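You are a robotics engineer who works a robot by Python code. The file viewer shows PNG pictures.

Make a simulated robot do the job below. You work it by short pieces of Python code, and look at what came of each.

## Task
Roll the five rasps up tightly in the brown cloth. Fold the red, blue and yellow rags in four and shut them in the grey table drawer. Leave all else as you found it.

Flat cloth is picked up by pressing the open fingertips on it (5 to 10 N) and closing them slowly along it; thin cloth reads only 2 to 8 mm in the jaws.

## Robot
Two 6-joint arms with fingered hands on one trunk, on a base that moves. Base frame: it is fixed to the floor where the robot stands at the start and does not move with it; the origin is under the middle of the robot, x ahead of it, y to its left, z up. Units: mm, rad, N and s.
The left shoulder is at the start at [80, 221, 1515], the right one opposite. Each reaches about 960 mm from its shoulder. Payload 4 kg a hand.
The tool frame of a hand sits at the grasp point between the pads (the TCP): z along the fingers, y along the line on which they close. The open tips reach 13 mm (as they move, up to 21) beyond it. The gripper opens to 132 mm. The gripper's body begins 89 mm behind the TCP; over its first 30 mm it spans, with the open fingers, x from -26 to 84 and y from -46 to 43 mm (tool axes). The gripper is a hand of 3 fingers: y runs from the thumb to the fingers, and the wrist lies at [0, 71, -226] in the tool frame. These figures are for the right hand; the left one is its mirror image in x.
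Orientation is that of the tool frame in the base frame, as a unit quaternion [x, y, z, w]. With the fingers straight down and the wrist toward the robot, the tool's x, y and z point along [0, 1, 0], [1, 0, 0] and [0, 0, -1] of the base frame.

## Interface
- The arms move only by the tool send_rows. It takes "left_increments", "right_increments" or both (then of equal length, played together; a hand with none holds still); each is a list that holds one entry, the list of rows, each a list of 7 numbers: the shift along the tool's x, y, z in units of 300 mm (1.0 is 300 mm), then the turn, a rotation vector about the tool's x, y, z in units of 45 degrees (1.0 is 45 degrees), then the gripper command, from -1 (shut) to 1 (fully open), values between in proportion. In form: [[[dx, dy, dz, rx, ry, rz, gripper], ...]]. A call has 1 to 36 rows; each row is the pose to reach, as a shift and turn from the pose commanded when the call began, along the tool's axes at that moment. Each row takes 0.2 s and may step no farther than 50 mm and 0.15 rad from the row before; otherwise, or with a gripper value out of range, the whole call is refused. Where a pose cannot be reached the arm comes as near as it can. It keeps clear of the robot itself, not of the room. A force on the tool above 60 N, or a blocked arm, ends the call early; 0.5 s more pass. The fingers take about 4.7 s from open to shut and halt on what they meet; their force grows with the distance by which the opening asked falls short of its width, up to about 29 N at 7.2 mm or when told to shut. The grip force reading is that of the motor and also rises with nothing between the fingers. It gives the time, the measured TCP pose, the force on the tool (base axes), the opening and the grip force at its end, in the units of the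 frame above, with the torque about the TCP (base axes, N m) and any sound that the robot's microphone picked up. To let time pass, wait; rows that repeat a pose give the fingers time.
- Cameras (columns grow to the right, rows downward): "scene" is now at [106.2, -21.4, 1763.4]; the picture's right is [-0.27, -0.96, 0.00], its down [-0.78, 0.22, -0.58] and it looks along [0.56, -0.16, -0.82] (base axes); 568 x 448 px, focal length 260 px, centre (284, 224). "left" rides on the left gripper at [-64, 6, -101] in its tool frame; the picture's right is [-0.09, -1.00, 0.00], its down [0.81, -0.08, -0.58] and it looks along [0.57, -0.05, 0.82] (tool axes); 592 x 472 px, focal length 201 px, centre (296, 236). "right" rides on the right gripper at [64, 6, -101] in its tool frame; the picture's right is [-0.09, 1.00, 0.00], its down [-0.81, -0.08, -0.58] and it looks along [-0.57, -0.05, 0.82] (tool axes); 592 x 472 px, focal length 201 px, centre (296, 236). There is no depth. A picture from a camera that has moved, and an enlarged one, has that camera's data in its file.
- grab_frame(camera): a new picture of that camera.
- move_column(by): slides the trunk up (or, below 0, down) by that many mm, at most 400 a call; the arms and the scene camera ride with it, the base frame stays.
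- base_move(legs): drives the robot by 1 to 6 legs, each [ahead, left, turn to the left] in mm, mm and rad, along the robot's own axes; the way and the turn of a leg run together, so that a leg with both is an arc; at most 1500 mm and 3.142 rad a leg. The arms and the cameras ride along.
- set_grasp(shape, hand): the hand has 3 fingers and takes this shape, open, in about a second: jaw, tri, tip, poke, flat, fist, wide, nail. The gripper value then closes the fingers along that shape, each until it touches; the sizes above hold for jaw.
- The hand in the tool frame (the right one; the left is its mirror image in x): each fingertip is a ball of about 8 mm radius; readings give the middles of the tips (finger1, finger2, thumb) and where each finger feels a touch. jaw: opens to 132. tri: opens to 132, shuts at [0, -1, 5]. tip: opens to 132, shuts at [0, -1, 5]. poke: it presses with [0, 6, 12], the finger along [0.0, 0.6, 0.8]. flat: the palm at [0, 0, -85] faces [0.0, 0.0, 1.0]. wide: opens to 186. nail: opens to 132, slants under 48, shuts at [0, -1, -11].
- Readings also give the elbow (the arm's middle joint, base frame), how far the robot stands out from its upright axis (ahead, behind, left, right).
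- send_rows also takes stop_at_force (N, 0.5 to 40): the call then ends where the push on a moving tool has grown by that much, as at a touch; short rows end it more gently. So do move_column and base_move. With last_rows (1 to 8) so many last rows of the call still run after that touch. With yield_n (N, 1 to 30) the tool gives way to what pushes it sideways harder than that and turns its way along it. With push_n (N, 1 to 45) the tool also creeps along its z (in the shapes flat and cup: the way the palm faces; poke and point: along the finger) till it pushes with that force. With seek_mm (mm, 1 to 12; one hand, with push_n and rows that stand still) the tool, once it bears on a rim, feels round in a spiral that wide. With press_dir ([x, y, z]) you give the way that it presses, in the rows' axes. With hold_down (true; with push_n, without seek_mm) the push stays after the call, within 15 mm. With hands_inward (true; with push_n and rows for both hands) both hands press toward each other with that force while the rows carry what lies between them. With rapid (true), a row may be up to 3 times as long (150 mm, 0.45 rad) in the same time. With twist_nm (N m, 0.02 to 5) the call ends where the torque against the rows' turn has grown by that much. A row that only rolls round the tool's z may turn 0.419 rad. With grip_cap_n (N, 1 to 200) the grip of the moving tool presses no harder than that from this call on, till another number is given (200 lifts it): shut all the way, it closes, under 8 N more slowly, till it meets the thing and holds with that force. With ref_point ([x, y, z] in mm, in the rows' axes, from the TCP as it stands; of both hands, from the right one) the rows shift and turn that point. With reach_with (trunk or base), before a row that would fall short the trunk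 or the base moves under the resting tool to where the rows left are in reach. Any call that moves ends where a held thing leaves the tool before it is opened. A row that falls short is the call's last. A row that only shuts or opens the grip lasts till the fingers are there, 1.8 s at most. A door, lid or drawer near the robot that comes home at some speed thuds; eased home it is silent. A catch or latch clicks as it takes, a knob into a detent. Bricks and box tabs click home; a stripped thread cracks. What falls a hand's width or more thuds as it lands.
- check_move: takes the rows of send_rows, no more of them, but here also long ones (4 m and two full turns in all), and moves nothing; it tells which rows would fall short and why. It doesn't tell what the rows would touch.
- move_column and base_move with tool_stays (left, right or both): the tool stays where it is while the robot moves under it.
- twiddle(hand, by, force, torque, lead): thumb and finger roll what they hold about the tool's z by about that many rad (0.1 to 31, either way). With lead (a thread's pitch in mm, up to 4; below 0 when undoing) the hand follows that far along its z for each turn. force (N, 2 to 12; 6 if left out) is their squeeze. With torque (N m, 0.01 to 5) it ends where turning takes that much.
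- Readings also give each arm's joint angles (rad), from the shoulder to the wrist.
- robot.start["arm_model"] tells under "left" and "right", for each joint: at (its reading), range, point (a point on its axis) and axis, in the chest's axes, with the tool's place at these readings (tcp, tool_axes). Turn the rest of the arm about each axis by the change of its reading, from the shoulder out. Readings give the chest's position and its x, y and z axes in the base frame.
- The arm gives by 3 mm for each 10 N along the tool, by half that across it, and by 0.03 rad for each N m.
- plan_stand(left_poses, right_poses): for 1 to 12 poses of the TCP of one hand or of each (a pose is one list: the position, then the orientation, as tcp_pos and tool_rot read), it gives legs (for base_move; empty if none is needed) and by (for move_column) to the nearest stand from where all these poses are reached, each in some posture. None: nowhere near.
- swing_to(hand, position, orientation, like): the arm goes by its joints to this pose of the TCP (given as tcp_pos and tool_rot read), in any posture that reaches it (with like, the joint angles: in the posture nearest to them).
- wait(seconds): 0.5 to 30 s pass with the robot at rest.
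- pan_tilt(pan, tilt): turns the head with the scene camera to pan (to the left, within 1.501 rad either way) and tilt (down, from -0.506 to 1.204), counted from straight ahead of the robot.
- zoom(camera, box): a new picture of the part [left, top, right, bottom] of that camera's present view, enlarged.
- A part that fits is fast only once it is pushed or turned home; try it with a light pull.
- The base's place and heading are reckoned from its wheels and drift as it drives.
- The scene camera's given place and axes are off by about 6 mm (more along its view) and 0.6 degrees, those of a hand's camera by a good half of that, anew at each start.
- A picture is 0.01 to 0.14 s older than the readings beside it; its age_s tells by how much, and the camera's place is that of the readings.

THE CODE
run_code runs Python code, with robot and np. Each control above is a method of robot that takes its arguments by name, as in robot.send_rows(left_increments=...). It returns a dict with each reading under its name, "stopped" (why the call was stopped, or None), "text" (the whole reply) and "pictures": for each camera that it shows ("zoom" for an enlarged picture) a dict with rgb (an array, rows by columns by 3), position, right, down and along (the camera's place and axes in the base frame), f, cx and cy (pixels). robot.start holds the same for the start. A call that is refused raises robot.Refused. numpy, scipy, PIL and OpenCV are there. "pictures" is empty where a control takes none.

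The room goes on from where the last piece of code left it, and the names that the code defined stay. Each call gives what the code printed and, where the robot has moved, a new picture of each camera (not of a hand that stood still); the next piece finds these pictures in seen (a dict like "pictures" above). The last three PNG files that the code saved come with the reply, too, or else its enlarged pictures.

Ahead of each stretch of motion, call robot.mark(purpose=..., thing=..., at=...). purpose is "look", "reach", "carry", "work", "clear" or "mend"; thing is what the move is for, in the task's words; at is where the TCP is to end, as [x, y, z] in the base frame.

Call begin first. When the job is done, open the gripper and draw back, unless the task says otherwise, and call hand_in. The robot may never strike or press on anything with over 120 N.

Request:
begin()

```text
The code runs in /workdir/runs/start0.
clock: 0.0
left_tcp_pos: [334.8, 62.4, 797.3]
left_tool_rot: [0.707, 0.707, 0.0, 0.0]
left_contact_force: [0.0, 0.0, 0.0]
left_ft_torque: [0.0, 0.0, 0.0]
left_grip_width: 131.9
left_finger_force: 0.0
left_shape: jaw
left_fingertips: [[-12.6, 74.9, 5.6], [11.6, 74.0, 5.0], [-0.5, -75.1, 4.3]]
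left_joint angles: [-0.454, -0.003, 0.0, 1.34, 0.311, -1.963, 0.48]
left_elbow: [113.0, 205.0, 1140.0]
right_tcp_pos: [399.1, -285.5, 796.8]
right_tool_rot: [0.707, 0.707, 0.0, -0.001]
right_contact_force: [0.0, 0.0, 0.0]
right_ft_torque: [0.0, 0.0, 0.0]
right_grip_width: 131.9
right_finger_force: 0.1
right_shape: jaw
right_fingertips: [[11.9, 74.2, 5.0], [-12.2, 73.9, 4.7], [-0.1, -74.6, 3.5]]
right_joint angles: [0.164, 0.091, 0.0, 1.229, -0.115, -2.009, -0.176]
right_elbow: [151.0, -233.0, 1145.0]
trunk travel left (down, up): [-768.0, 72.0]
robot x, y, heading: [-0.8, -1.4, 0.0]
stands out: [530.0, 290.0, 320.0, 330.0]
chest position: [2.6, -0.7, 1515.0]
chest axes: [[1.0, 0.0, -0.0017], [0.0, 1.0, 0.0004], [0.0017, -0.0004, 1.0]]
head pan, tilt: [-0.276, 0.951]
at 0 s; pictures: scene, right, left
```

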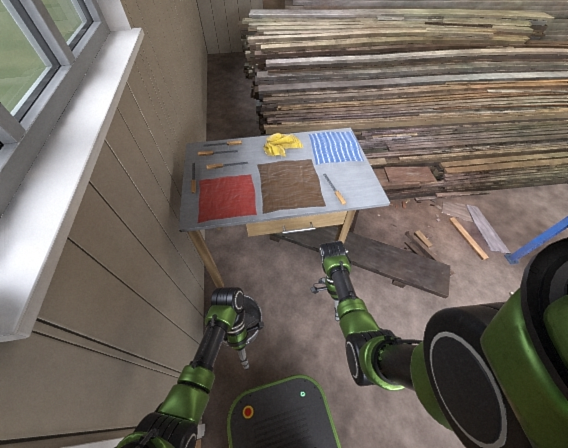

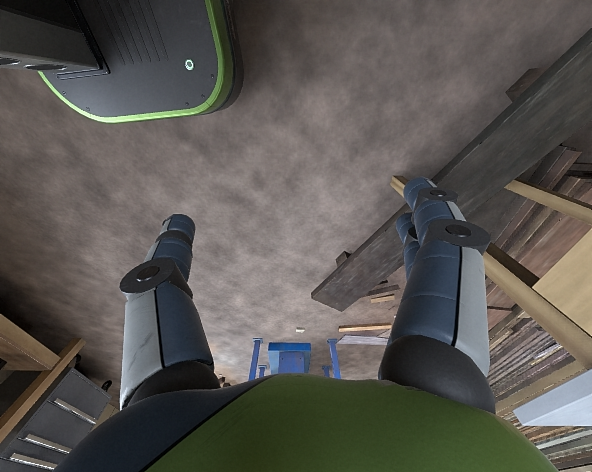

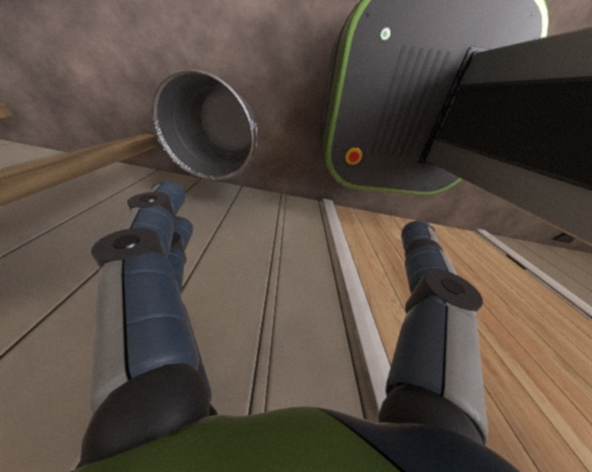

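```python
import numpy as np, json
from PIL import Image
print(robot.start.keys())
print(robot.start['arm_model'])
for k,v in robot.start['pictures'].items():
    print(k,{a:b for a,b in v.items() if a!='rgb'})
z=robot.zoom(camera='scene',box=[170,110,400,290])
print(z.keys(), z['text'])
z2=robot.zoom(camera='scene',box=[175,125,275,225])
z3=robot.zoom(camera='scene',box=[255,120,395,240])
```

```text
dict_keys(['stopped', 'text', 'clock', 'left_tcp_pos', 'left_tool_rot', 'left_contact_force', 'left_ft_torque', 'left_grip_width', 'left_finger_force', 'left_shape', 'left_fingertips', 'left_joint angles', 'left_elbow', 'right_tcp_pos', 'right_tool_rot', 'right_contact_force', 'right_ft_torque', 'right_grip_width', 'right_finger_force', 'right_shape', 'right_fingertips', 'right_joint angles', 'right_elbow', 'trunk travel left (down, up)', 'robot x, y, heading', 'stands out', 'chest position', 'chest axes', 'head pan, tilt', 'pictures', 'arm_model'])
{'left': {'at': [-0.45413, -0.00401, 0.0, 1.34059, 0.30997, -1.96367, 0.48031], 'range': [[-1.8675, 1.8675], [-1.15192, 2.16421], [0.0, 0.0], [0.03491, 2.56563], [-2.86234, 2.86234], [-2.00713, 2.00713], [-3.00197, 3.00197]], 'point': [[77.2, 221.5, 103.8], [77.4, 221.5, 0.2], [77.2, 221.6, -112.3], [110.8, 205.3, -374.9], [198.6, 162.5, -437.0], [402.0, 63.2, -490.6], [357.2, 63.2, -544.4]], 'axis': [[-0.0017, 0.0004, 1.0], [-0.4386, -0.8987, -0.0004], [0.0, 0.0, 0.0], [-0.4386, -0.8987, -0.0004], [-0.8745, 0.4268, 0.2304], [-0.3546, -0.8868, 0.2964], [0.6404, 0.0006, 0.768]], 'slides': [False, False, False, False, False, False, False], 'tcp': [332.0, 63.1, -716.5], 'tool_axes': [[-0.0003, 1.0, -0.0006], [1.0, 0.0003, 0.0031], [0.0031, -0.0006, -1.0]]}, 'right': {'at': [0.16441, 0.09111, 0.0, 1.22854, -0.11572, -2.00818, -0.17593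], 'range': [[-1.8675, 1.8675], [-1.15192, 2.16421], [0.0, 0.0], [0.03491, 2.56563], [-2.86234, 2.86234], [-2.00713, 2.00713], [-3.00197, 3.00197]], 'point': [[77.2, -220.1, 104.0], [77.4, -220.2, 0.4], [87.6, -221.9, -111.6], [148.9, -232.1, -369.5], [244.3, -247.9, -433.3], [466.6, -284.8, -490.7], [421.7, -284.8, -544.4]], 'axis': [[0.0017, -0.0004, -1.0], [-0.1637, -0.9865, 0.0002], [0.0, 0.0, 0.0], [-0.1637, -0.9865, 0.0002], [0.956, -0.1587, -0.2469], [-0.1345, -0.9846, 0.112], [-0.6413, 0.0003, -0.7673]], 'slides': [False, False, False, False, False, False, False], 'tcp': [396.4, -284.7, -716.5], 'tool_axes': [[0.0001, 1.0, 0.0003], [1.0, -0.0001, 0.002], [0.002, 0.0003, -1.0]]}}
scene {'position': array([ 106.2,  -21.4, 1763.4]), 'right': array([-0.2718, -0.9624,  0.    ]), 'down': array([-0.7845,  0.2215, -0.5792]), 'along': array([ 0.5574, -0.1575, -0.8152]), 'f': 259.8, 'cx': 284.0, 'cy': 224.0, 'age_s': 0.114}
right {'position': array([ 405.4, -220.2,  897.8]), 'right': array([ 9.956e-01, -9.400e-02, -3.000e-04]), 'down': array([-0.0768, -0.8143,  0.5754]), 'along': array([-0.0543, -0.5729, -0.8179]), 'f': 201.4, 'cx': 296.0, 'cy': 236.0, 'age_s': 0.131}
left {'position': array([341.3,  -1.9, 898.2]), 'right': array([-9.958e-01, -9.180e-02, -7.000e-04]), 'down': array([-0.0755,  0.8153,  0.5741]), 'along': array([-0.0521,  0.5717, -0.8188]), 'f': 201.4, 'cx': 296.0, 'cy': 236.0, 'age_s': 0.127}
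dict_keys(['stopped', 'text', '2.47 times; it has an f, cx and cy of its own', 'pictures']) 2.47 times; it has an f, cx and cy of its own
at 0 s; pictures: 002_zoom.png, 003_zoom.png, 004_zoom.png
```

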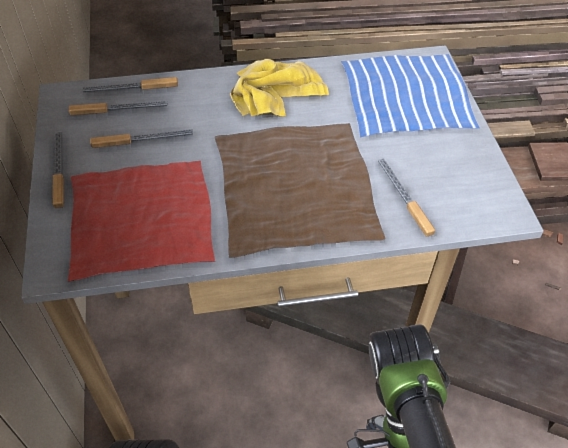

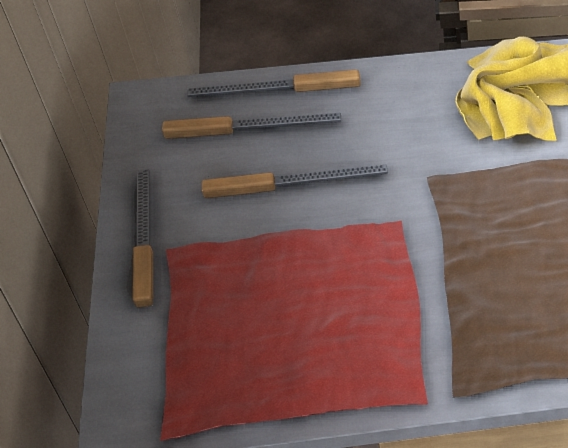

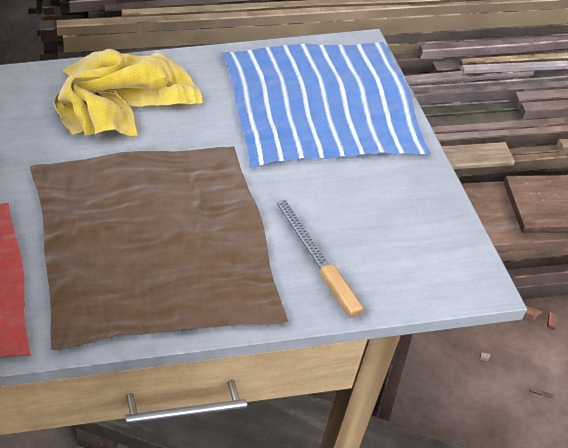

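```python
import numpy as np, cv2
from scipy.spatial.transform import Rotation as Rot
np.set_printoptions(precision=1,suppress=True,linewidth=160)
def ray(p,u,v):
    d=np.array(p['along'])+np.array(p['right'])*(u-p['cx'])/p['f']+np.array(p['down'])*(v-p['cy'])/p['f']
    return np.array(p['position'],float),d/np.linalg.norm(d)
def onz(p,u,v,z):
    o,d=ray(p,u,v); return o+d*(z-o[2])/d[2]
def proj(p,X):
    r=np.array(X,float)-p['position']
    a=r@p['along']; return np.array([p['cx']+p['f']*(r@p['right'])/a,p['cy']+p['f']*(r@p['down'])/a])
def tri(obs):
    A=np.zeros((3,3));b=np.zeros(3)
    for p,u,v in obs:
        o,d=ray(p,u,v);M=np.eye(3)-np.outer(d,d);A+=M;b+=M@o
    X=np.linalg.solve(A,b)
    return X,[np.linalg.norm(np.cross(X-ray(p,u,v)[0],ray(p,u,v)[1])) for p,u,v in obs]
Z1=z['pictures']['zoom'];Z2=z2['pictures']['zoom'];Z3=z3['pictures']['zoom']
print({a:b for a,b in Z1.items() if a!='rgb'})
r=robot.zoom(camera='right',box=[380,140,592,470]);ZR=r['pictures']['zoom']
r=robot.zoom(camera='left',box=[0,40,290,270]);ZL=r['pictures']['zoom']
r=robot.zoom(camera='scene',box=[170,190,400,370]);Z4=r['pictures']['zoom']
```

```text
{'position': array([ 106.2,  -21.4, 1763.4]), 'right': array([-0.3, -1. ,  0. ]), 'down': array([-0.8,  0.2, -0.6]), 'along': array([ 0.6, -0.2, -0.8]), 'f': 641.5, 'cx': 281.5, 'cy': 283.3, 'age_s': 0.114}
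at 0 s; pictures: 005_zoom.png, 006_zoom.png, 007_zoom.png
```

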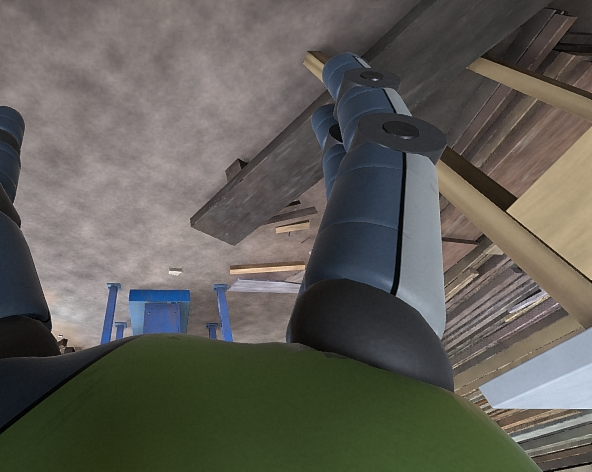

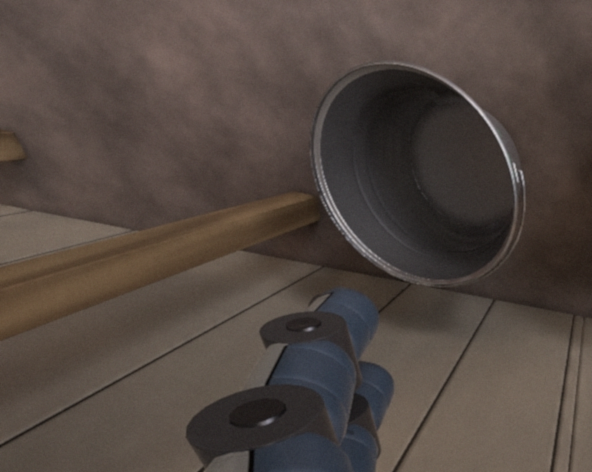

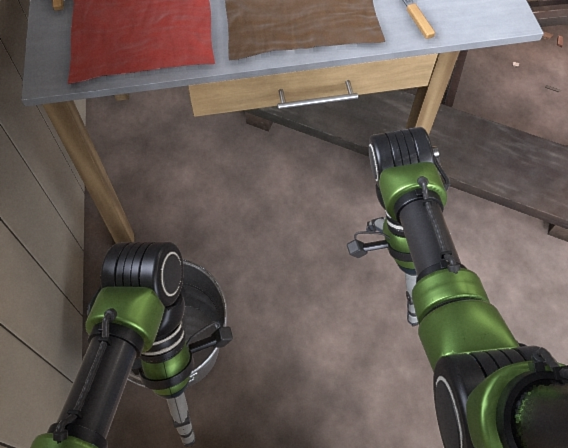

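```python
print(tri([(Z1,542,233),(ZR,479,387)]))
print(tri([(Z1,542,233),(ZR,493,407)]))
print(tri([(Z1,541,237),(ZR,479,387)]))
for h in (800,850,900):
  print(h,[onz(Z1,u,v,h) for u,v in [(23,297),(542,233),(446,46),(41,84)]])
r=robot.zoom(camera='right',box=[490,350,592,450]);ZR2=r['pictures']['zoom']
r=robot.zoom(camera='scene',box=[340,175,400,235]);Z5=r['pictures']['zoom']
```

```text
(array([ 762.3, -745. ,  776.3]), [np.float64(4.269209210355646), np.float64(4.269209210355581)])
(array([ 748.6, -727.4,  799.2]), [np.float64(5.85283498060888), np.float64(5.852834980609004)])
(array([ 753.8, -735.6,  778.4]), [np.float64(5.999683154159382), np.float64(5.999683154159386)])
800 [array([863.1, 252.2, 800. ]), array([ 742.6, -729.4,  800. ]), array([1353.3, -800.9,  800. ]), array([1475.7,  182.6,  800. ])]
850 [array([823.8, 238. , 850. ]), array([ 709.6, -692.6,  850. ]), array([1288.6, -760.4,  850. ]), array([1404.6,  172. ,  850. ])]
900 [array([784.5, 223.8, 900. ]), array([ 676.6, -655.9,  900. ]), array([1223.8, -720. ,  900. ]), array([1333.5,  161.4,  900. ])]
at 0 s; pictures: 008_zoom.png, 009_zoom.png
```

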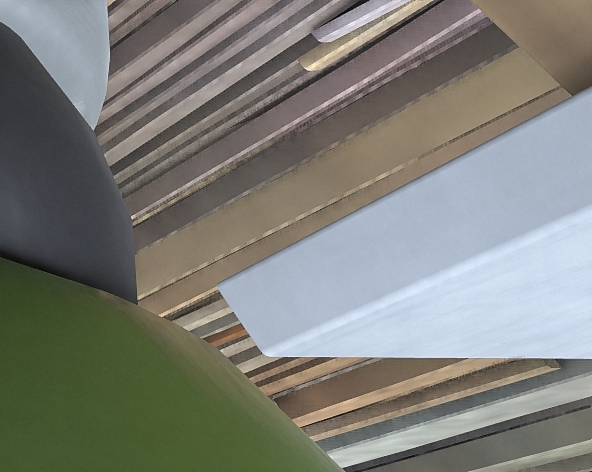

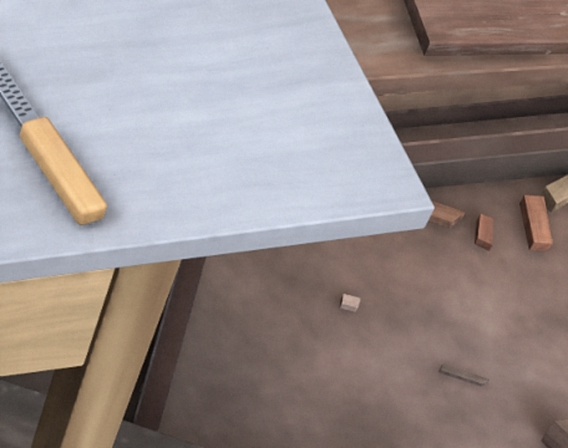

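```python
print(tri([(Z5,434,207),(ZR2,268,356)]))
print(tri([(Z5,425,228),(ZR2,218,286)]))
def topdown(p,z,x0,x1,y0,y1,s=1.0,grid=50,name='top.png',extra=None):
    # image: up = +x, left = +y
    W=int((y1-y0)*s);H=int((x1-x0)*s)
    yy=y1-(np.arange(W)+.5)/s; xx=x1-(np.arange(H)+.5)/s
    X,Y=np.meshgrid(xx,yy,indexing='ij')
    P=np.stack([X,Y,np.full_like(X,z)],-1)-p['position']
    a=P@p['along']
    u=p['cx']+p['f']*(P@p['right'])/a; v=p['cy']+p['f']*(P@p['down'])/a
    u[a<=0]=-1
    im=cv2.remap(np.ascontiguousarray(p['rgb']).astype(np.uint8),(u-.5).astype(np.float32),(v-.5).astype(np.float32),cv2.INTER_CUBIC)
    if grid:
        ov=im.copy()
        for x in np.arange(np.ceil(x0/grid)*grid,x1,grid):
            r_=int((x1-x)*s);cv2.line(ov,(0,r_),(W,r_),(255,255,255),1)
        for y in np.arange(np.ceil(y0/grid)*grid,y1,grid):
            c=int((y1-y)*s);cv2.line(ov,(c,0),(c,H),(255,255,255),1)
        im=cv2.addWeighted(ov,.25,im,.75,0)
        for x in np.arange(np.ceil(x0/grid)*grid,x1,grid):
            r_=int((x1-x)*s);cv2.putText(im,str(int(x)),(0,r_),0,.35,(0,255,255),1)
        for y in np.arange(np.ceil(y0/grid)*grid,y1,grid):
            c=int((y1-y)*s);cv2.putText(im,str(int(y)),(c-12,10),0,.35,(0,255,255),1)
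    if name: Image.fromarray(im).save(name)
    return im
_=topdown(Z1,800,650,1550,-880,320,s=0.9,grid=100)
```

```text
(array([ 752.7, -733.1,  799.3]), [np.float64(5.62835191830411), np.float64(5.62835191830414)])
(array([ 752. , -733.5,  778.9]), [np.float64(5.864704544295949), np.float64(5.8647045442957655)])
at 0 s; pictures: top.png
```

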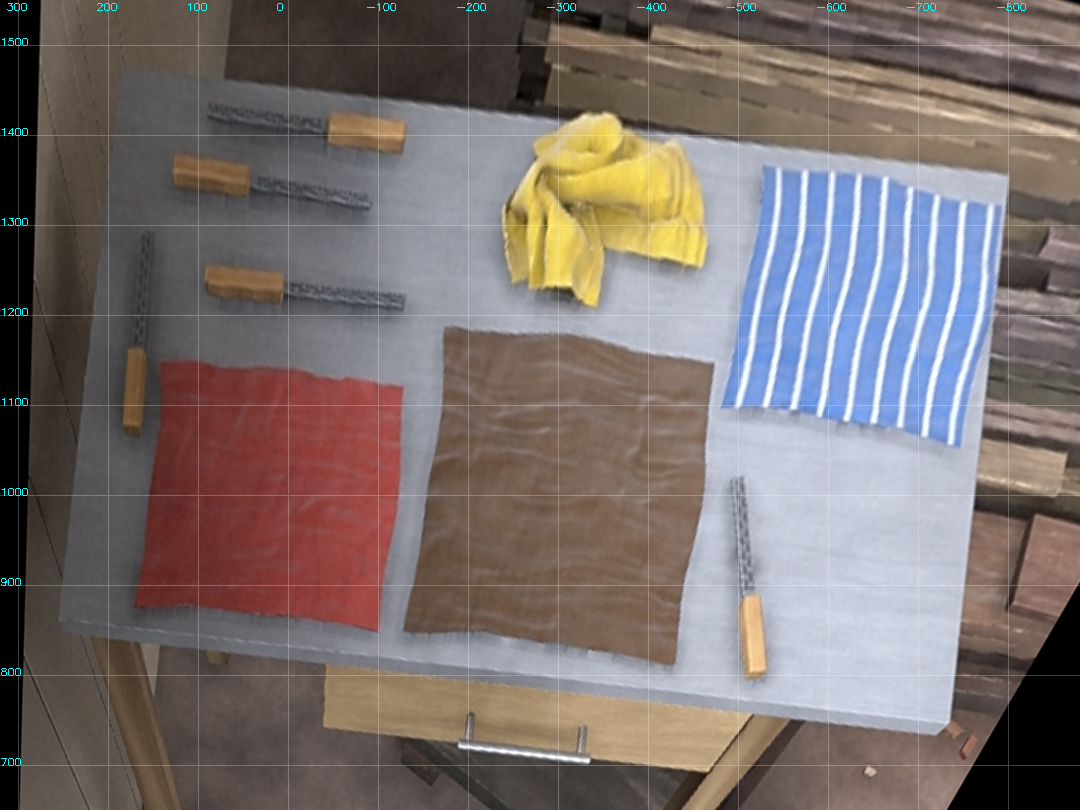

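```python
import time
S0=robot.start['pictures']['scene'];L0=robot.start['pictures']['left'];R0=robot.start['pictures']['right']
a=topdown(S0,0,-100,1700,-1100,700,s=0.5,grid=100,name=None)
b=topdown(L0,0,-100,1700,-1100,700,s=0.5,grid=100,name=None)
c=topdown(R0,0,-400,1400,-1100,700,s=0.5,grid=100,name=None)
Image.fromarray(a).save('f1.png');Image.fromarray(b).save('f2.png');Image.fromarray(c).save('f3.png')
```

```text
at 0 s; pictures: f1.png, f2.png, f3.png
```

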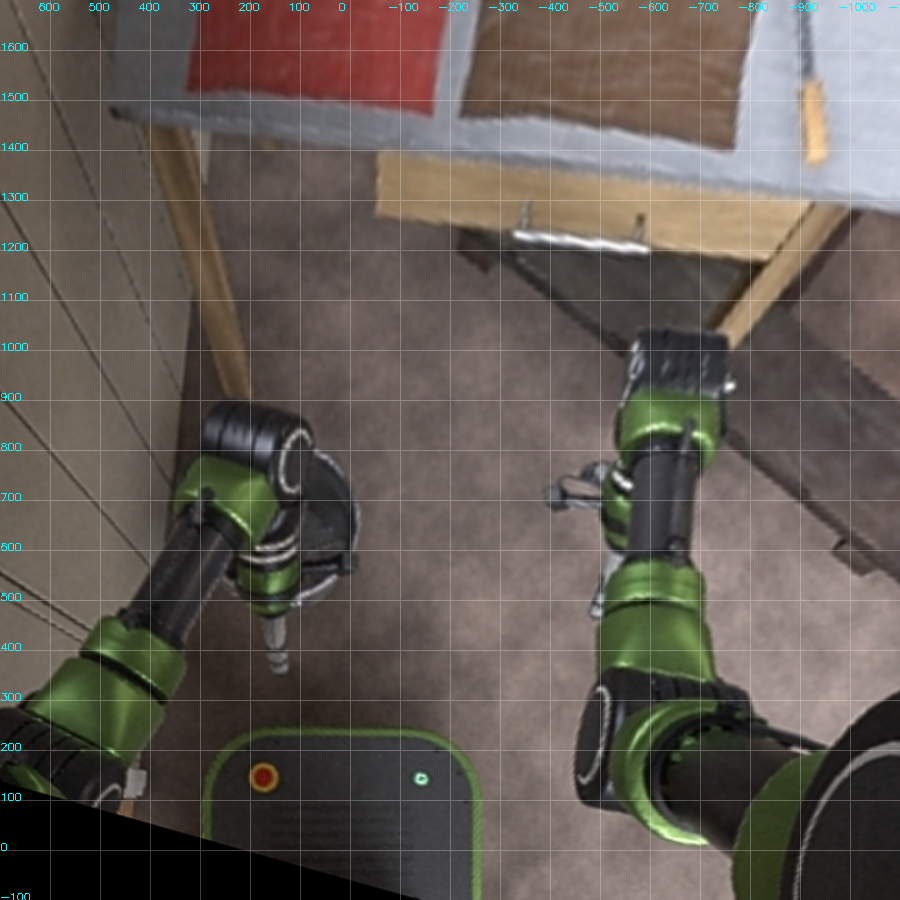

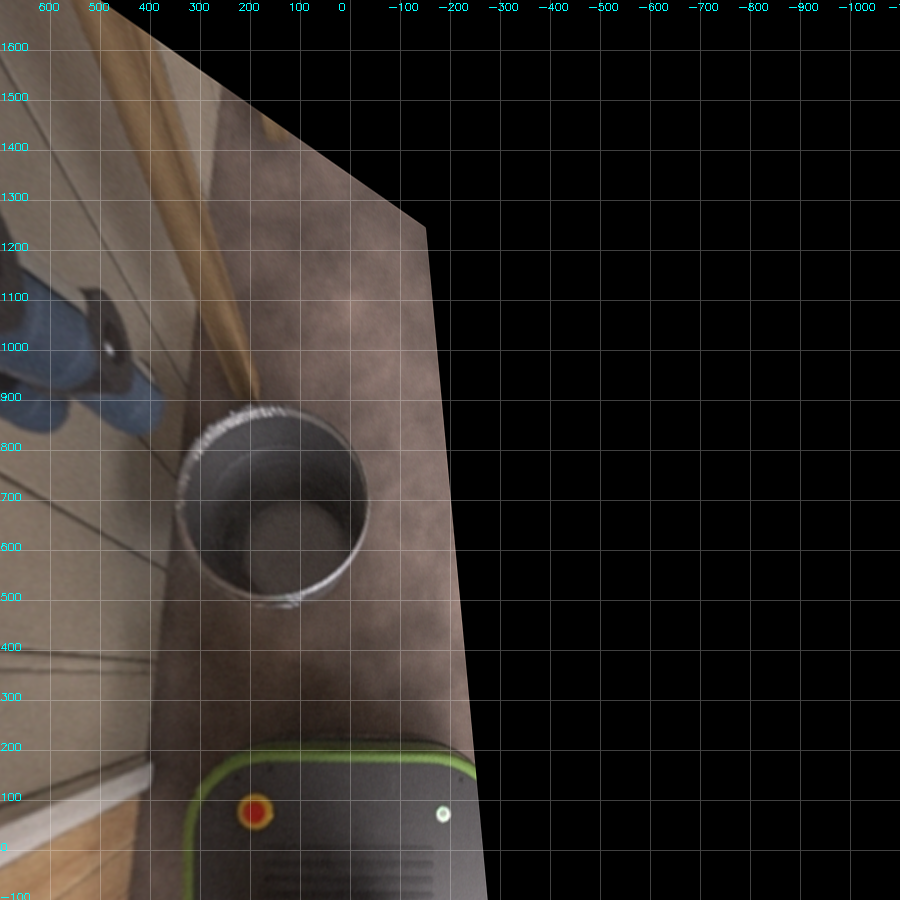

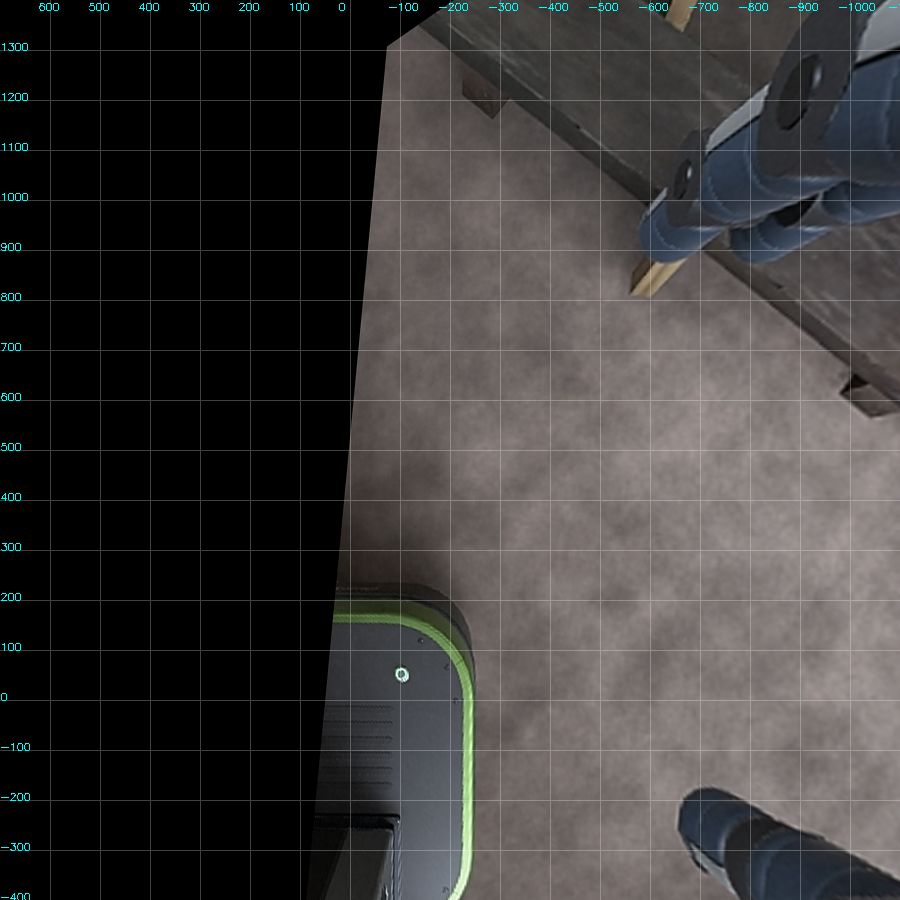

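```python
AM=robot.start['arm_model']
IDX=[0,1,3,4,5,6]
def rotm(a,t):
    a=np.array(a,float);a/=np.linalg.norm(a);K=np.array([[0,-a[2],a[1]],[a[2],0,-a[0]],[-a[1],a[0],0]])
    return np.eye(3)+np.sin(t)*K+(1-np.cos(t))*K@K
class Arm:
    def __init__(s,h):
        m=AM[h];s.h=h
        s.at=np.array(m['at'])[IDX];s.rng=np.array(m['range'])[IDX]
        s.pt=np.array(m['point'])[IDX];s.ax=np.array(m['axis'])[IDX];s.ax/=np.linalg.norm(s.ax,axis=1)[:,None]
        s.tcp=np.array(m['tcp']);s.R=Rot.from_matrix(np.array(m['tool_axes']).T).as_matrix()
    def fk(s,q,full=False):
        R=np.eye(3);t=np.zeros(3);P=[];A=[]
        for i in range(6):
            P.append(R@s.pt[i]+t);A.append(R@s.ax[i])
            Ri=rotm(s.ax[i],q[i]-s.at[i]);t=R@(s.pt[i]-Ri@s.pt[i])+t;R=R@Ri
        p=R@s.tcp+t;Rt=R@s.R
        return (p,Rt,np.array(P),np.array(A)) if full else (p,Rt)
    def ik(s,p,R,q0,it=60,lim=True):
        q=np.array(q0,float)
        for k in range(it):
            pc,Rc,P,A=s.fk(q,True)
            e=np.r_[(p-pc)/300,Rot.from_matrix(R@Rc.T).as_rotvec()]
            if np.linalg.norm(e)<2e-4:break
            J=np.vstack([np.cross(A,pc-P).T/300,A.T])
            dq=J.T@np.linalg.solve(J@J.T+1e-4*np.eye(6),e)
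            n=np.abs(dq).max()
            if n>.4:dq*=.4/n
            q=q+dq
            if lim:q=np.clip(q,s.rng[:,0],s.rng[:,1])
        pc,Rc=s.fk(q)
        return q,np.linalg.norm(p-pc)+300*np.linalg.norm(Rot.from_matrix(R@Rc.T).as_rotvec())
    def margin(s,q): return np.minimum(q-s.rng[:,0],s.rng[:,1]-q)
    def allik(s,p,R):
        out=[]
        for j5,j6,j7 in [(0,-1,0),(0,-1,2.5),(0,-1,-2.5),(2,1,0),(-2,1,0),(2,1,2),(-2,1,-2),(2,1,-2),(-2,1,2),(1.5,-1,2),(-1.5,-1,-2),(1.5,-1,-2),(-1.5,-1,2)]:
            q,e=s.ik(p,R,[s.at[0]*0,s.at[1],1.2,j5,j6,j7])
            if e<1 and not any(np.abs(q-o).max()<.05 for o in out):out.append(q)
        return out
ARM={h:Arm(h) for h in('left','right')}
for h in ARM:
    a=ARM[h];print(h,a.fk(a.at)[0],np.linalg.norm(a.pt[2]-a.pt[1]),np.linalg.norm(a.pt[4]-a.pt[2]))
    for e in (0.035,0.3,0.6,1.2,2,2.56):
        q=a.at.copy();q[2]=e;P=a.fk(q,True)[2];print(e,np.linalg.norm(P[4]-P[1]))
# table frame
TYAW=np.arctan2(742.6-863.1,252.2+729.4)*1; print(TYAW)
TO=np.array([803.,-238.6,0])
RT=rotm([0,0,1],TYAW)
def w2t(p): return RT.T@(np.array(p,float)-TO)
def t2w(p): return RT@np.array(p,float)+TO
# wall and sill
w0=w2t([0,425,0]);w1=w2t([1500,262,0]);print(w0,w1)
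def on_plane(p,u,v,P0,n):
    o,d=ray(p,u,v);return o+d*((P0-o)@n)/(d@n)
n=np.array([0.108,0.994,0])
for uv in [(112,31),(130,33),(127,84),(0,343),(30,338)]:
    print(uv,w2t(on_plane(S0,*uv,np.array([0,425,0.]),n)))
r=robot.zoom(camera='scene',box=[0,0,220,174]);Z6=r['pictures']['zoom']
```

```text
left [ 332.    63.1 -716.5] 376.9323679388651 344.05862872481487
0.035 718.1942643976629
0.3 720.285117456236
0.6 707.452643929429
1.2 634.8807250775475
2 452.11443303355264
2.56 280.08508608162515
right [ 396.4 -284.7 -716.5] 376.9348352169112 344.0930397436136
0.035 718.2373533803956
0.3 720.3187513594905
0.6 707.4748083659529
1.2 634.8785121785628
2 452.07977944844635
2.56 280.02974928704145
-0.12214763104420549
[-877.9  560.8    0. ] [630.8 581.8   0. ]
(112, 31) [ 488.1  579.8 1398.4]
(130, 33) [ 678.3  582.5 1330.2]
(127, 84) [ 395.5  578.5 1253.5]
(0, 343) [-564.8  565.2 1315.8]
(30, 338) [-546.5  565.4 1264.8]
at 0 s; pictures: 010_zoom.png
```

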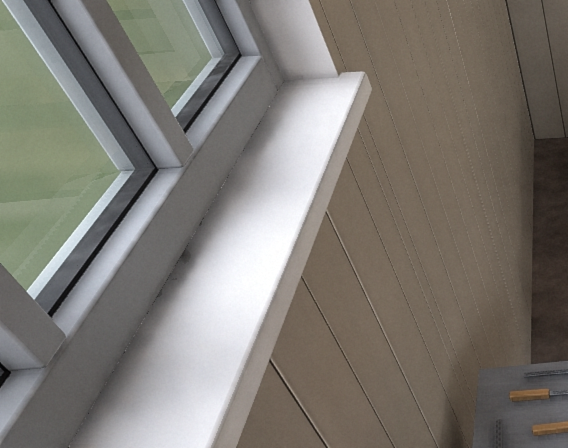

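```python
D=np.deg2rad
def Rtool(psi,pitch=0,roll=0):
    # table frame. psi: heading of tool y (deg). pitch>0: wrist leans toward +x' ; roll>0: wrist leans toward +y'
    y=np.array([np.cos(D(psi)),np.sin(D(psi)),0]);z=np.array([0,0,-1.]);R=np.c_[np.cross(y,z),y,z]
    return rotm([0,1,0],D(pitch))@rotm([1,0,0],-D(roll))@R
def iks(h,p,R,stand):
    sx,sy,sz=stand[:3];Rz=rotm([0,0,1],stand[3] if len(stand)>3 else 0)
    return ARM[h].allik(Rz.T@(np.array(p,float)-[sx,sy,sz]),Rz.T@R)
np.set_printoptions(precision=2)
for stand in [(-230,-80,1350),(-330,-80,1400)]:
  print('stand',stand)
  for h,y in(('left',35),('right',-105)):
    for psi in(0,180):
      for pit in(-40,0,30,60):
        s=iks(h,[170,y,830],Rtool(psi,pit),stand)
        print(h,psi,pit,[np.round(q,2).tolist() for q in s])
```

```text
stand (-230, -80, 1350)
left 0 -40 [[-0.43, -0.32, 2.2, 0.0, -1.87, 0.43]]
left 0 0 []
left 0 30 []
left 0 60 []
left 180 -40 [[-0.71, -0.59, 2.09, 1.77, 0.72, 1.47], [-0.71, -0.59, 2.09, -1.38, -0.72, -1.68]]
left 180 0 [[-0.4, -0.27, 2.17, -0.27, -1.26, -2.74]]
left 180 30 [[-0.28, 0.04, 1.88, -0.05, -1.76, -2.88]]
left 180 60 []
right 0 -40 [[-0.7, -0.19, 2.09, 0.0, -1.9, 0.7]]
right 0 0 []
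right 0 30 []
right 0 60 []
right 180 -40 [[-1.01, -0.4, 1.99, -1.35, -1.02, -1.7], [-1.01, -0.4, 1.99, 1.79, 1.02, 1.45]]
right 180 0 [[-0.66, -0.14, 2.06, -0.41, -1.36, -2.51], [-0.66, -0.14, 2.06, 2.73, 1.36, 0.63]]
right 180 30 [[-0.48, 0.13, 1.78, -0.08, -1.75, -2.68]]
right 180 60 [[-0.38, 0.39, 1.25, 0.14, -1.96, -2.72]]
stand (-330, -80, 1400)
left 0 -40 [[-0.31, -0.09, 1.84, 0.0, -1.75, 0.31]]
left 0 0 []
left 0 30 []
left 0 60 []
left 180 -40 [[-0.45, -0.34, 1.79, 1.74, 0.44, 1.47], [-0.45, -0.34, 1.79, -1.4, -0.44, -1.67]]
left 180 0 [[-0.29, -0.04, 1.81, -0.21, -1.11, -2.82]]
left 180 30 [[-0.22, 0.28, 1.42, -0.04, -1.54, -2.92]]
left 180 60 [[-0.18, 0.73, 0.52, 0.06, -1.6, -2.97]]
right 0 -40 [[-0.53, 0.01, 1.74, 0.0, -1.75, 0.53]]
right 0 0 []
right 0 30 []
right 0 60 []
right 180 -40 [[-0.72, -0.21, 1.69, -1.41, -0.72, -1.64], [-0.72, -0.21, 1.69, 1.74, 0.72, 1.51]]
right 180 0 [[-0.51, 0.06, 1.7, -0.35, -1.15, -2.59], [-0.51, 0.06, 1.7, 2.79, 1.15, 0.55]]
right 180 30 [[-0.39, 0.36, 1.31, -0.07, -1.51, -2.75]]
right 180 60 []
at 0 s; pictures: none, as the robot has not moved
```

```python
from scipy.spatial.transform import Slerp
ST={}   # last readings
CMD={}  # commanded pose (world), grip
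def upd(r,sync=()):
    for k,v in r.items():
        if k not in('pictures',):ST[k]=v
    for h in sync:
        CMD[h][0]=np.array(ST[h+'_tcp_pos'],float);CMD[h][1]=Rot.from_quat(ST[h+'_tool_rot']).as_matrix()
    return r
for h in('left','right'):CMD[h]=[None,None,1.0]
upd(robot.start,('left','right'))
def g_of(w): return float(np.clip(w/66.-1,-1,1))
def w_of(g): return (g+1)*66
def cur(h):
    return w2t(CMD[h][0]),RT.T@CMD[h][1],w_of(CMD[h][2])
def meas(h):
    return w2t(ST[h+'_tcp_pos']),RT.T@Rot.from_quat(ST[h+'_tool_rot']).as_matrix()
def qnow(h): return np.array(ST[h+'_joint angles'])[IDX]
def chest(): return np.array(ST['chest position'],float),np.array(ST['chest axes'],float).T
def dense(h,wps,blend=25,start=None):
    """wps: list of (p,R,width) in table frame (None keeps). returns dense samples, corner-rounded"""
    p,R,w=start or cur(h);K=[(p,R,w)]
    for a in wps:
        p=p if a[0] is None else np.array(a[0],float);R=R if a[1] is None else a[1];w=w if len(a)<3 or a[2] is None else a[2]
        K.append((p,R,w))
    P=[K[0][0]];Q=[Rot.from_matrix(K[0][1]).as_quat()];W=[K[0][2]]
    for (p0,R0_,w0),(p1,R1,w1) in zip(K[:-1],K[1:]):
        rv=Rot.from_matrix(R0_.T@R1).as_rotvec()
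        L=max(np.linalg.norm(p1-p0),np.linalg.norm(rv)*320,abs(w1-w0)*0.5,1);n=int(np.ceil(L))
        t=np.arange(1,n+1)/n
        P+=list(p0+(p1-p0)*t[:,None]);W+=list(w0+(w1-w0)*t)
        for q in (Rot.from_matrix(R0_)*Rot.from_rotvec(rv*t[:,None])).as_quat():
            Q.append(q if q@Q[-1]>0 else -q)
    A=np.c_[np.array(P),np.array(Q),np.array(W)];n=len(A);B=A.copy()
    if blend:
        C=np.vstack([np.zeros(8),np.cumsum(A,0)])
        for i in range(n):
            k=min(blend,i,n-1-i);B[i]=(C[i+k+1]-C[i-k])/(2*k+1)
    return B
def timing(n,v,ease=True,v0=None,v1=None):
    # returns fractions; top speed v units/row, eased
    if not ease: m=max(1,int(np.ceil(n/v)));return np.arange(1,m+1)/m
    m=1
    while True:
        i=np.arange(m);sp=np.minimum(np.minimum((v0 or v*.4)+i*v*.3,(v1 or v*.25)+(m-1-i)*v*.25),v)
        if sp.sum()>=n:return np.cumsum(sp)/sp.sum()
        m+=1
def samp(B,fr):
    out=[]
    for f in fr:
        x=f*(len(B)-1);i=min(int(x),len(B)-2);a=B[i]+(B[i+1]-B[i])*(x-i)
        out.append((a[:3],Rot.from_quat(a[3:7]).as_matrix(),a[7]))
    return out
def plan(v=42,blend=25,ease=True,v0=None,v1=None,**hands):
    Bs={h:dense(h,w,blend) for h,w in hands.items() if w}
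    fr=timing(max(len(B) for B in Bs.values()),v,ease,v0,v1)
    return {h:samp(B,fr) for h,B in Bs.items()}
def torows(h,seq):
    p0,R0_,_=cur(h)
    return [[*map(float,R0_.T@(p-p0)/300),*map(float,Rot.from_matrix(R0_.T@R).as_rotvec()/(np.pi/4)),g_of(w)] for p,R,w in seq]
def simq(h,seq,q=None,ch=None,verbose=True):
    a=ARM[h];q=qnow(h) if q is None else q;c,Rc=ch or chest();worst=0;mm=np.full(6,9.);dq=0;ez=1e9;Qs=[]
    for p,R,w in seq:
        q2,e=a.ik(Rc.T@(t2w(p)-c),Rc.T@RT@R,q);worst=max(worst,e);mm=np.minimum(mm,a.margin(q2));dq=max(dq,np.abs(q2-q).max());q=q2;Qs.append(q)
        ez=min(ez,(Rc@a.fk(q,True)[2][2]+c)[2])
    if verbose:print(f'  {h}: rows {len(seq)} err {worst:.1f} margins {np.round(mm,2)} maxdq {dq:.2f} elbowz {ez:.0f} qend {np.round(q,2)}')
    return worst,Qs
def show(r=None):
    for h in('left','right'):
        p,R=meas(h);F=RT.T@np.array(ST[h+'_contact_force'],float)
        print(f"{h}: p {np.round(p,1)} z {np.round(R[:,2],2)} psi {np.degrees(np.arctan2(R[1,1],R[0,1])):.1f} w {ST[h+'_grip_width']} gf {ST[h+'_finger_force']} F {np.round(F,1)} dcmd {np.round(p-cur(h)[0],1)}")
    if r is not None:
        print('t',ST['clock'],'stopped',r['stopped'])
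        for l in r['text'].split('\n'):
            if not any(l.startswith(k) for k in('left_tcp','right_tcp','left_tool','right_tool','left_contact','right_contact','left_ft','right_ft','left_grip','right_grip','left_finger_force','right_finger_force','left_shape','right_shape','left_joint','right_joint','left_elbow','right_elbow','clock','trunk travel','robot x','stands out','chest','head pan','left_fingertips','right_fingertips')):print('   |',l)
def run(seqs,check=True,tol=4,**kw):
    if check:
        for h,s in seqs.items():
            if simq(h,s)[0]>tol: raise RuntimeError('unreachable in model '+h)
    n=len(next(iter(seqs.values())));k=int(np.ceil(n/36));cuts=np.linspace(0,n,k+1).astype(int)
    for a,b in zip(cuts[:-1],cuts[1:]):
        args={h+'_increments':[torows(h,s[a:b])] for h,s in seqs.items()}
        r=upd(robot.send_rows(**args,**kw))
        for h,s in seqs.items():
            p,R,w=s[b-1];CMD[h]=[t2w(p),RT@R,g_of(w)]
        if r['stopped'] or 'push_n' in kw or 'yield_n' in kw or 'reach_with' in kw:
            upd(r,tuple(seqs))
            if r['stopped']:break
    return r
def chk(seqs):
    for h,s in seqs.items():simq(h,s)
    args={h+'_increments':[torows(h,s[:36])] for h,s in seqs.items()}
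    print(robot.check_move(**args)['text'])
def mark(purpose,thing,p):
    robot.mark(purpose=purpose,thing=thing,at=[float(round(x,1)) for x in t2w(p)])
def tcam(p):
    q=dict(p);q['position']=w2t(p['position'])
    for k in('right','down','along'):q[k]=RT.T@np.array(p[k],float)
    return q
_=topdown(tcam(Z1),800,-100,700,-560,560,s=0.95,grid=100)
for stand in [(-200,-100,1300),(-200,-100,1340),(-230,-100,1300)]:
    print(stand,[np.round(q,2).tolist() for q in iks('left',[575,260,808],Rtool(180),stand)],[np.round(q,2).tolist() for q in iks('left',[500,345,808],Rtool(180),stand)],[np.round(q,2).tolist() for q in iks('left',[290,440,808],Rtool(90),stand)])
```

```text
(-200, -100, 1300) [[0.22, 0.82, 0.75, 0.18, -0.89, 2.86]] [[0.39, 0.63, 1.09, 0.28, -1.08, 2.71]] []
(-200, -100, 1340) [[0.22, 0.87, 0.54, 0.21, -0.73, 2.82]] [[0.39, 0.63, 0.97, 0.3, -0.96, 2.67], [0.39, 0.63, 0.97, -2.84, 0.96, -0.47]] []
(-230, -100, 1300) [] [[0.37, 0.73, 0.91, 0.28, -1.0, 2.7], [0.37, 0.73, 0.91, -2.86, 0.99, -0.44]] []
at 0 s; pictures: top.png
```

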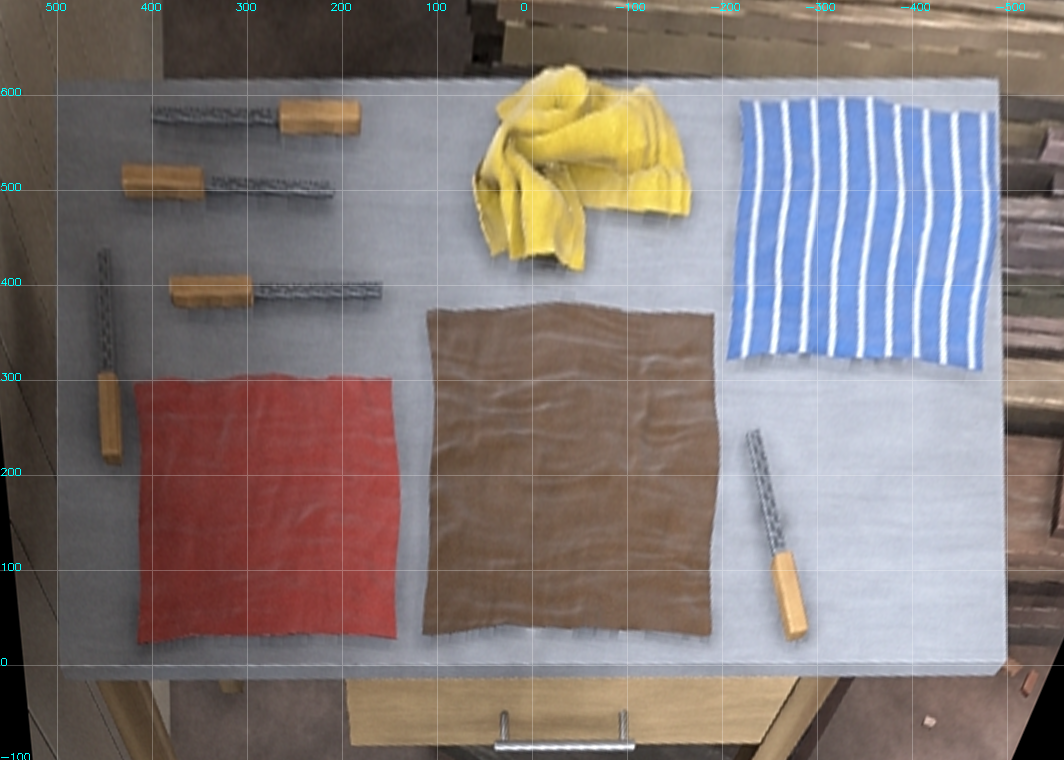

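```python
def base_t():
    x,y,a=ST['robot x, y, heading'];c,Rc=chest();a=np.arctan2(Rc[1,0],Rc[0,0]);p=w2t([x,y,0]);return p[0],p[1],a-TYAW
def leg_to(x,y,a,frm=None):
    x0,y0,a0=frm or base_t();th=a-a0
    d=rotm([0,0,1],-a0-th/2)@np.array([x-x0,y-y0,0])/np.sinc(th/2/np.pi)
    return [float(d[0]),float(d[1]),float(th)]
def drive(legs,**kw):
    r=upd(robot.base_move(legs=legs,**kw),('left','right'));show(r);print('base',np.round(base_t(),3));return r
print(base_t(),leg_to(-650,-100,0))
mark('reach','rasps',[-315,-38,797])
r=drive([leg_to(-650,-100,0)])
r=upd(robot.pan_tilt(pan=0.1,tilt=0.85))
def snap(cam='scene'):
    return tcam(robot.grab_frame(camera=cam)['pictures'][cam])
def zoom_at(pts,cam='scene',pad=8,base=None):
    p=base or snap(cam);uv=np.array([proj(p,x) for x in pts]);H,W=p['rgb'].shape[:2]
    lo=uv.min(0)-pad;hi=uv.max(0)+pad
    box=[int(max(0,lo[0])),int(max(0,lo[1])),int(min(W,hi[0])),int(min(H,hi[1]))]
    return tcam(robot.zoom(camera=cam,box=box)['pictures']['zoom'])
def zoom_rect(x0,x1,y0,y1,z=800,cam='scene',pad=4,base=None):
    return zoom_at([[x,y,z] for x in(x0,x1) for y in(y0,y1)],cam,pad,base)
S1=snap()
Za=zoom_rect(-80,640,-520,520,base=S1)
Zb=zoom_rect(360,620,140,480,base=S1)
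Zc=zoom_rect(400,640,-200,100,base=S1)
```

```text
(np.float64(-826.712510572969), np.float64(137.49438120206403), np.float64(0.12214763104420549)) [161.98805469360607, -247.99152947238, -0.12214763104420549]
left: p [-309.9  -47.   797.1] z [-0. -0. -1.] psi 0.2 w 131.9 gf 0.0 F [-0.2 -0.1  0.1] dcmd [0. 0. 0.]
right: p [-244.7 -395.   797.4] z [-0.  0. -1.] psi 0.1 w 131.9 gf 0.0 F [0.5 0.1 0.6] dcmd [0. 0. 0.]
t 2.9 stopped None
base [-644.26 -116.06    0.  ]
at 4 s; pictures: scene, right, left, 014_zoom.png, 015_zoom.png, 016_zoom.png
```

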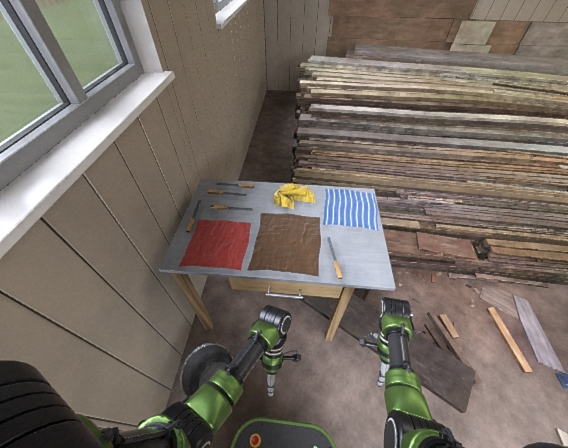

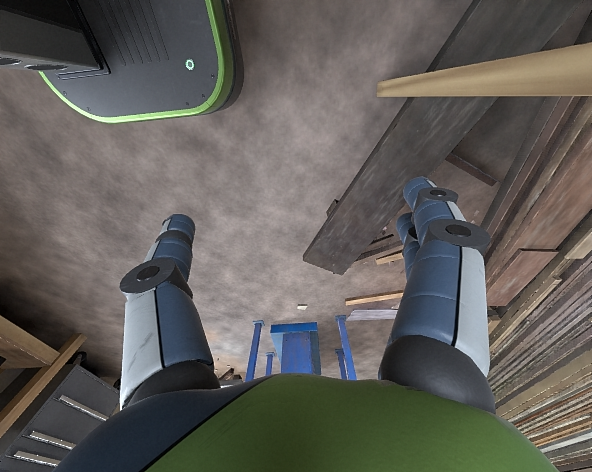

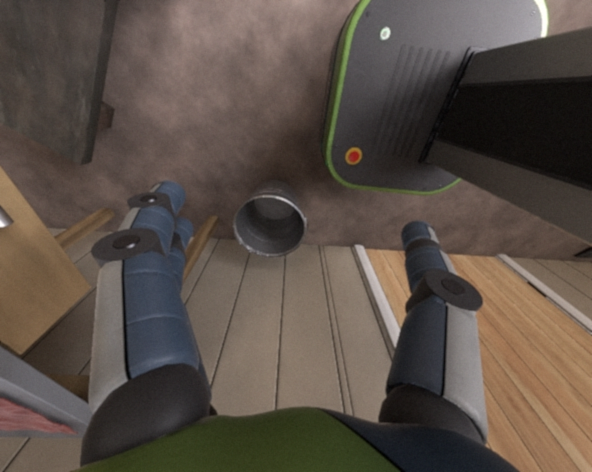

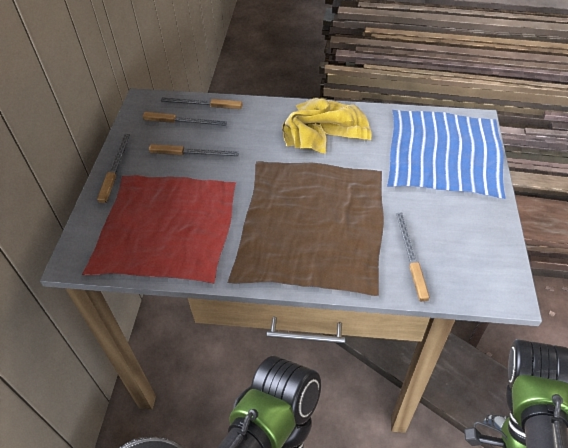

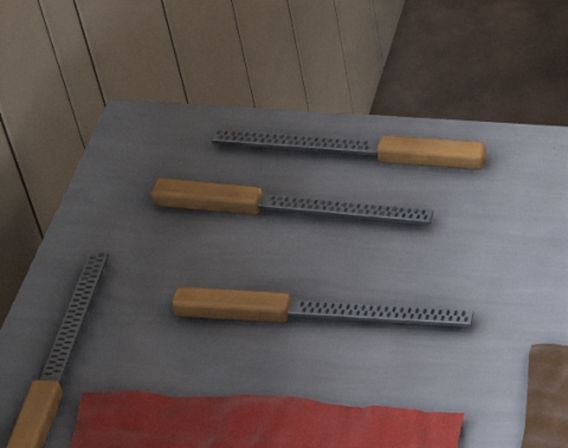

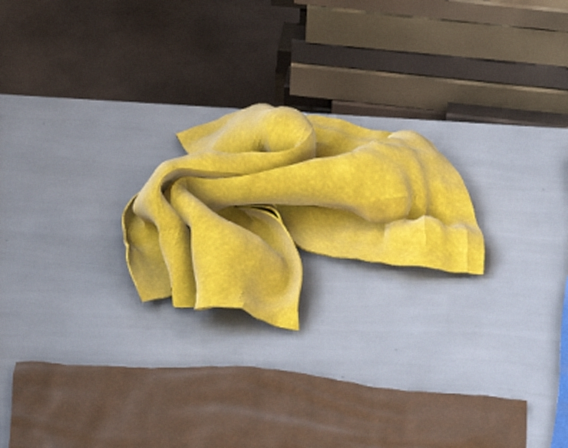

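```python
L1=tcam(seen['left']);R1=tcam(seen['right'])
a=topdown(L1,0,-900,300,-500,700,s=0.75,grid=100,name='f1.png')
b=topdown(R1,0,-900,300,-700,500,s=0.75,grid=100,name='f2.png')
_=topdown(Za,800,-100,700,-560,560,s=0.95,grid=100,name='f3.png')
print(L1['position'],R1['position'])
```

```text
[-302.64 -111.71  897.9 ] [-238.17 -329.98  898.3 ]
at 4 s; pictures: f1.png, f2.png, f3.png
```

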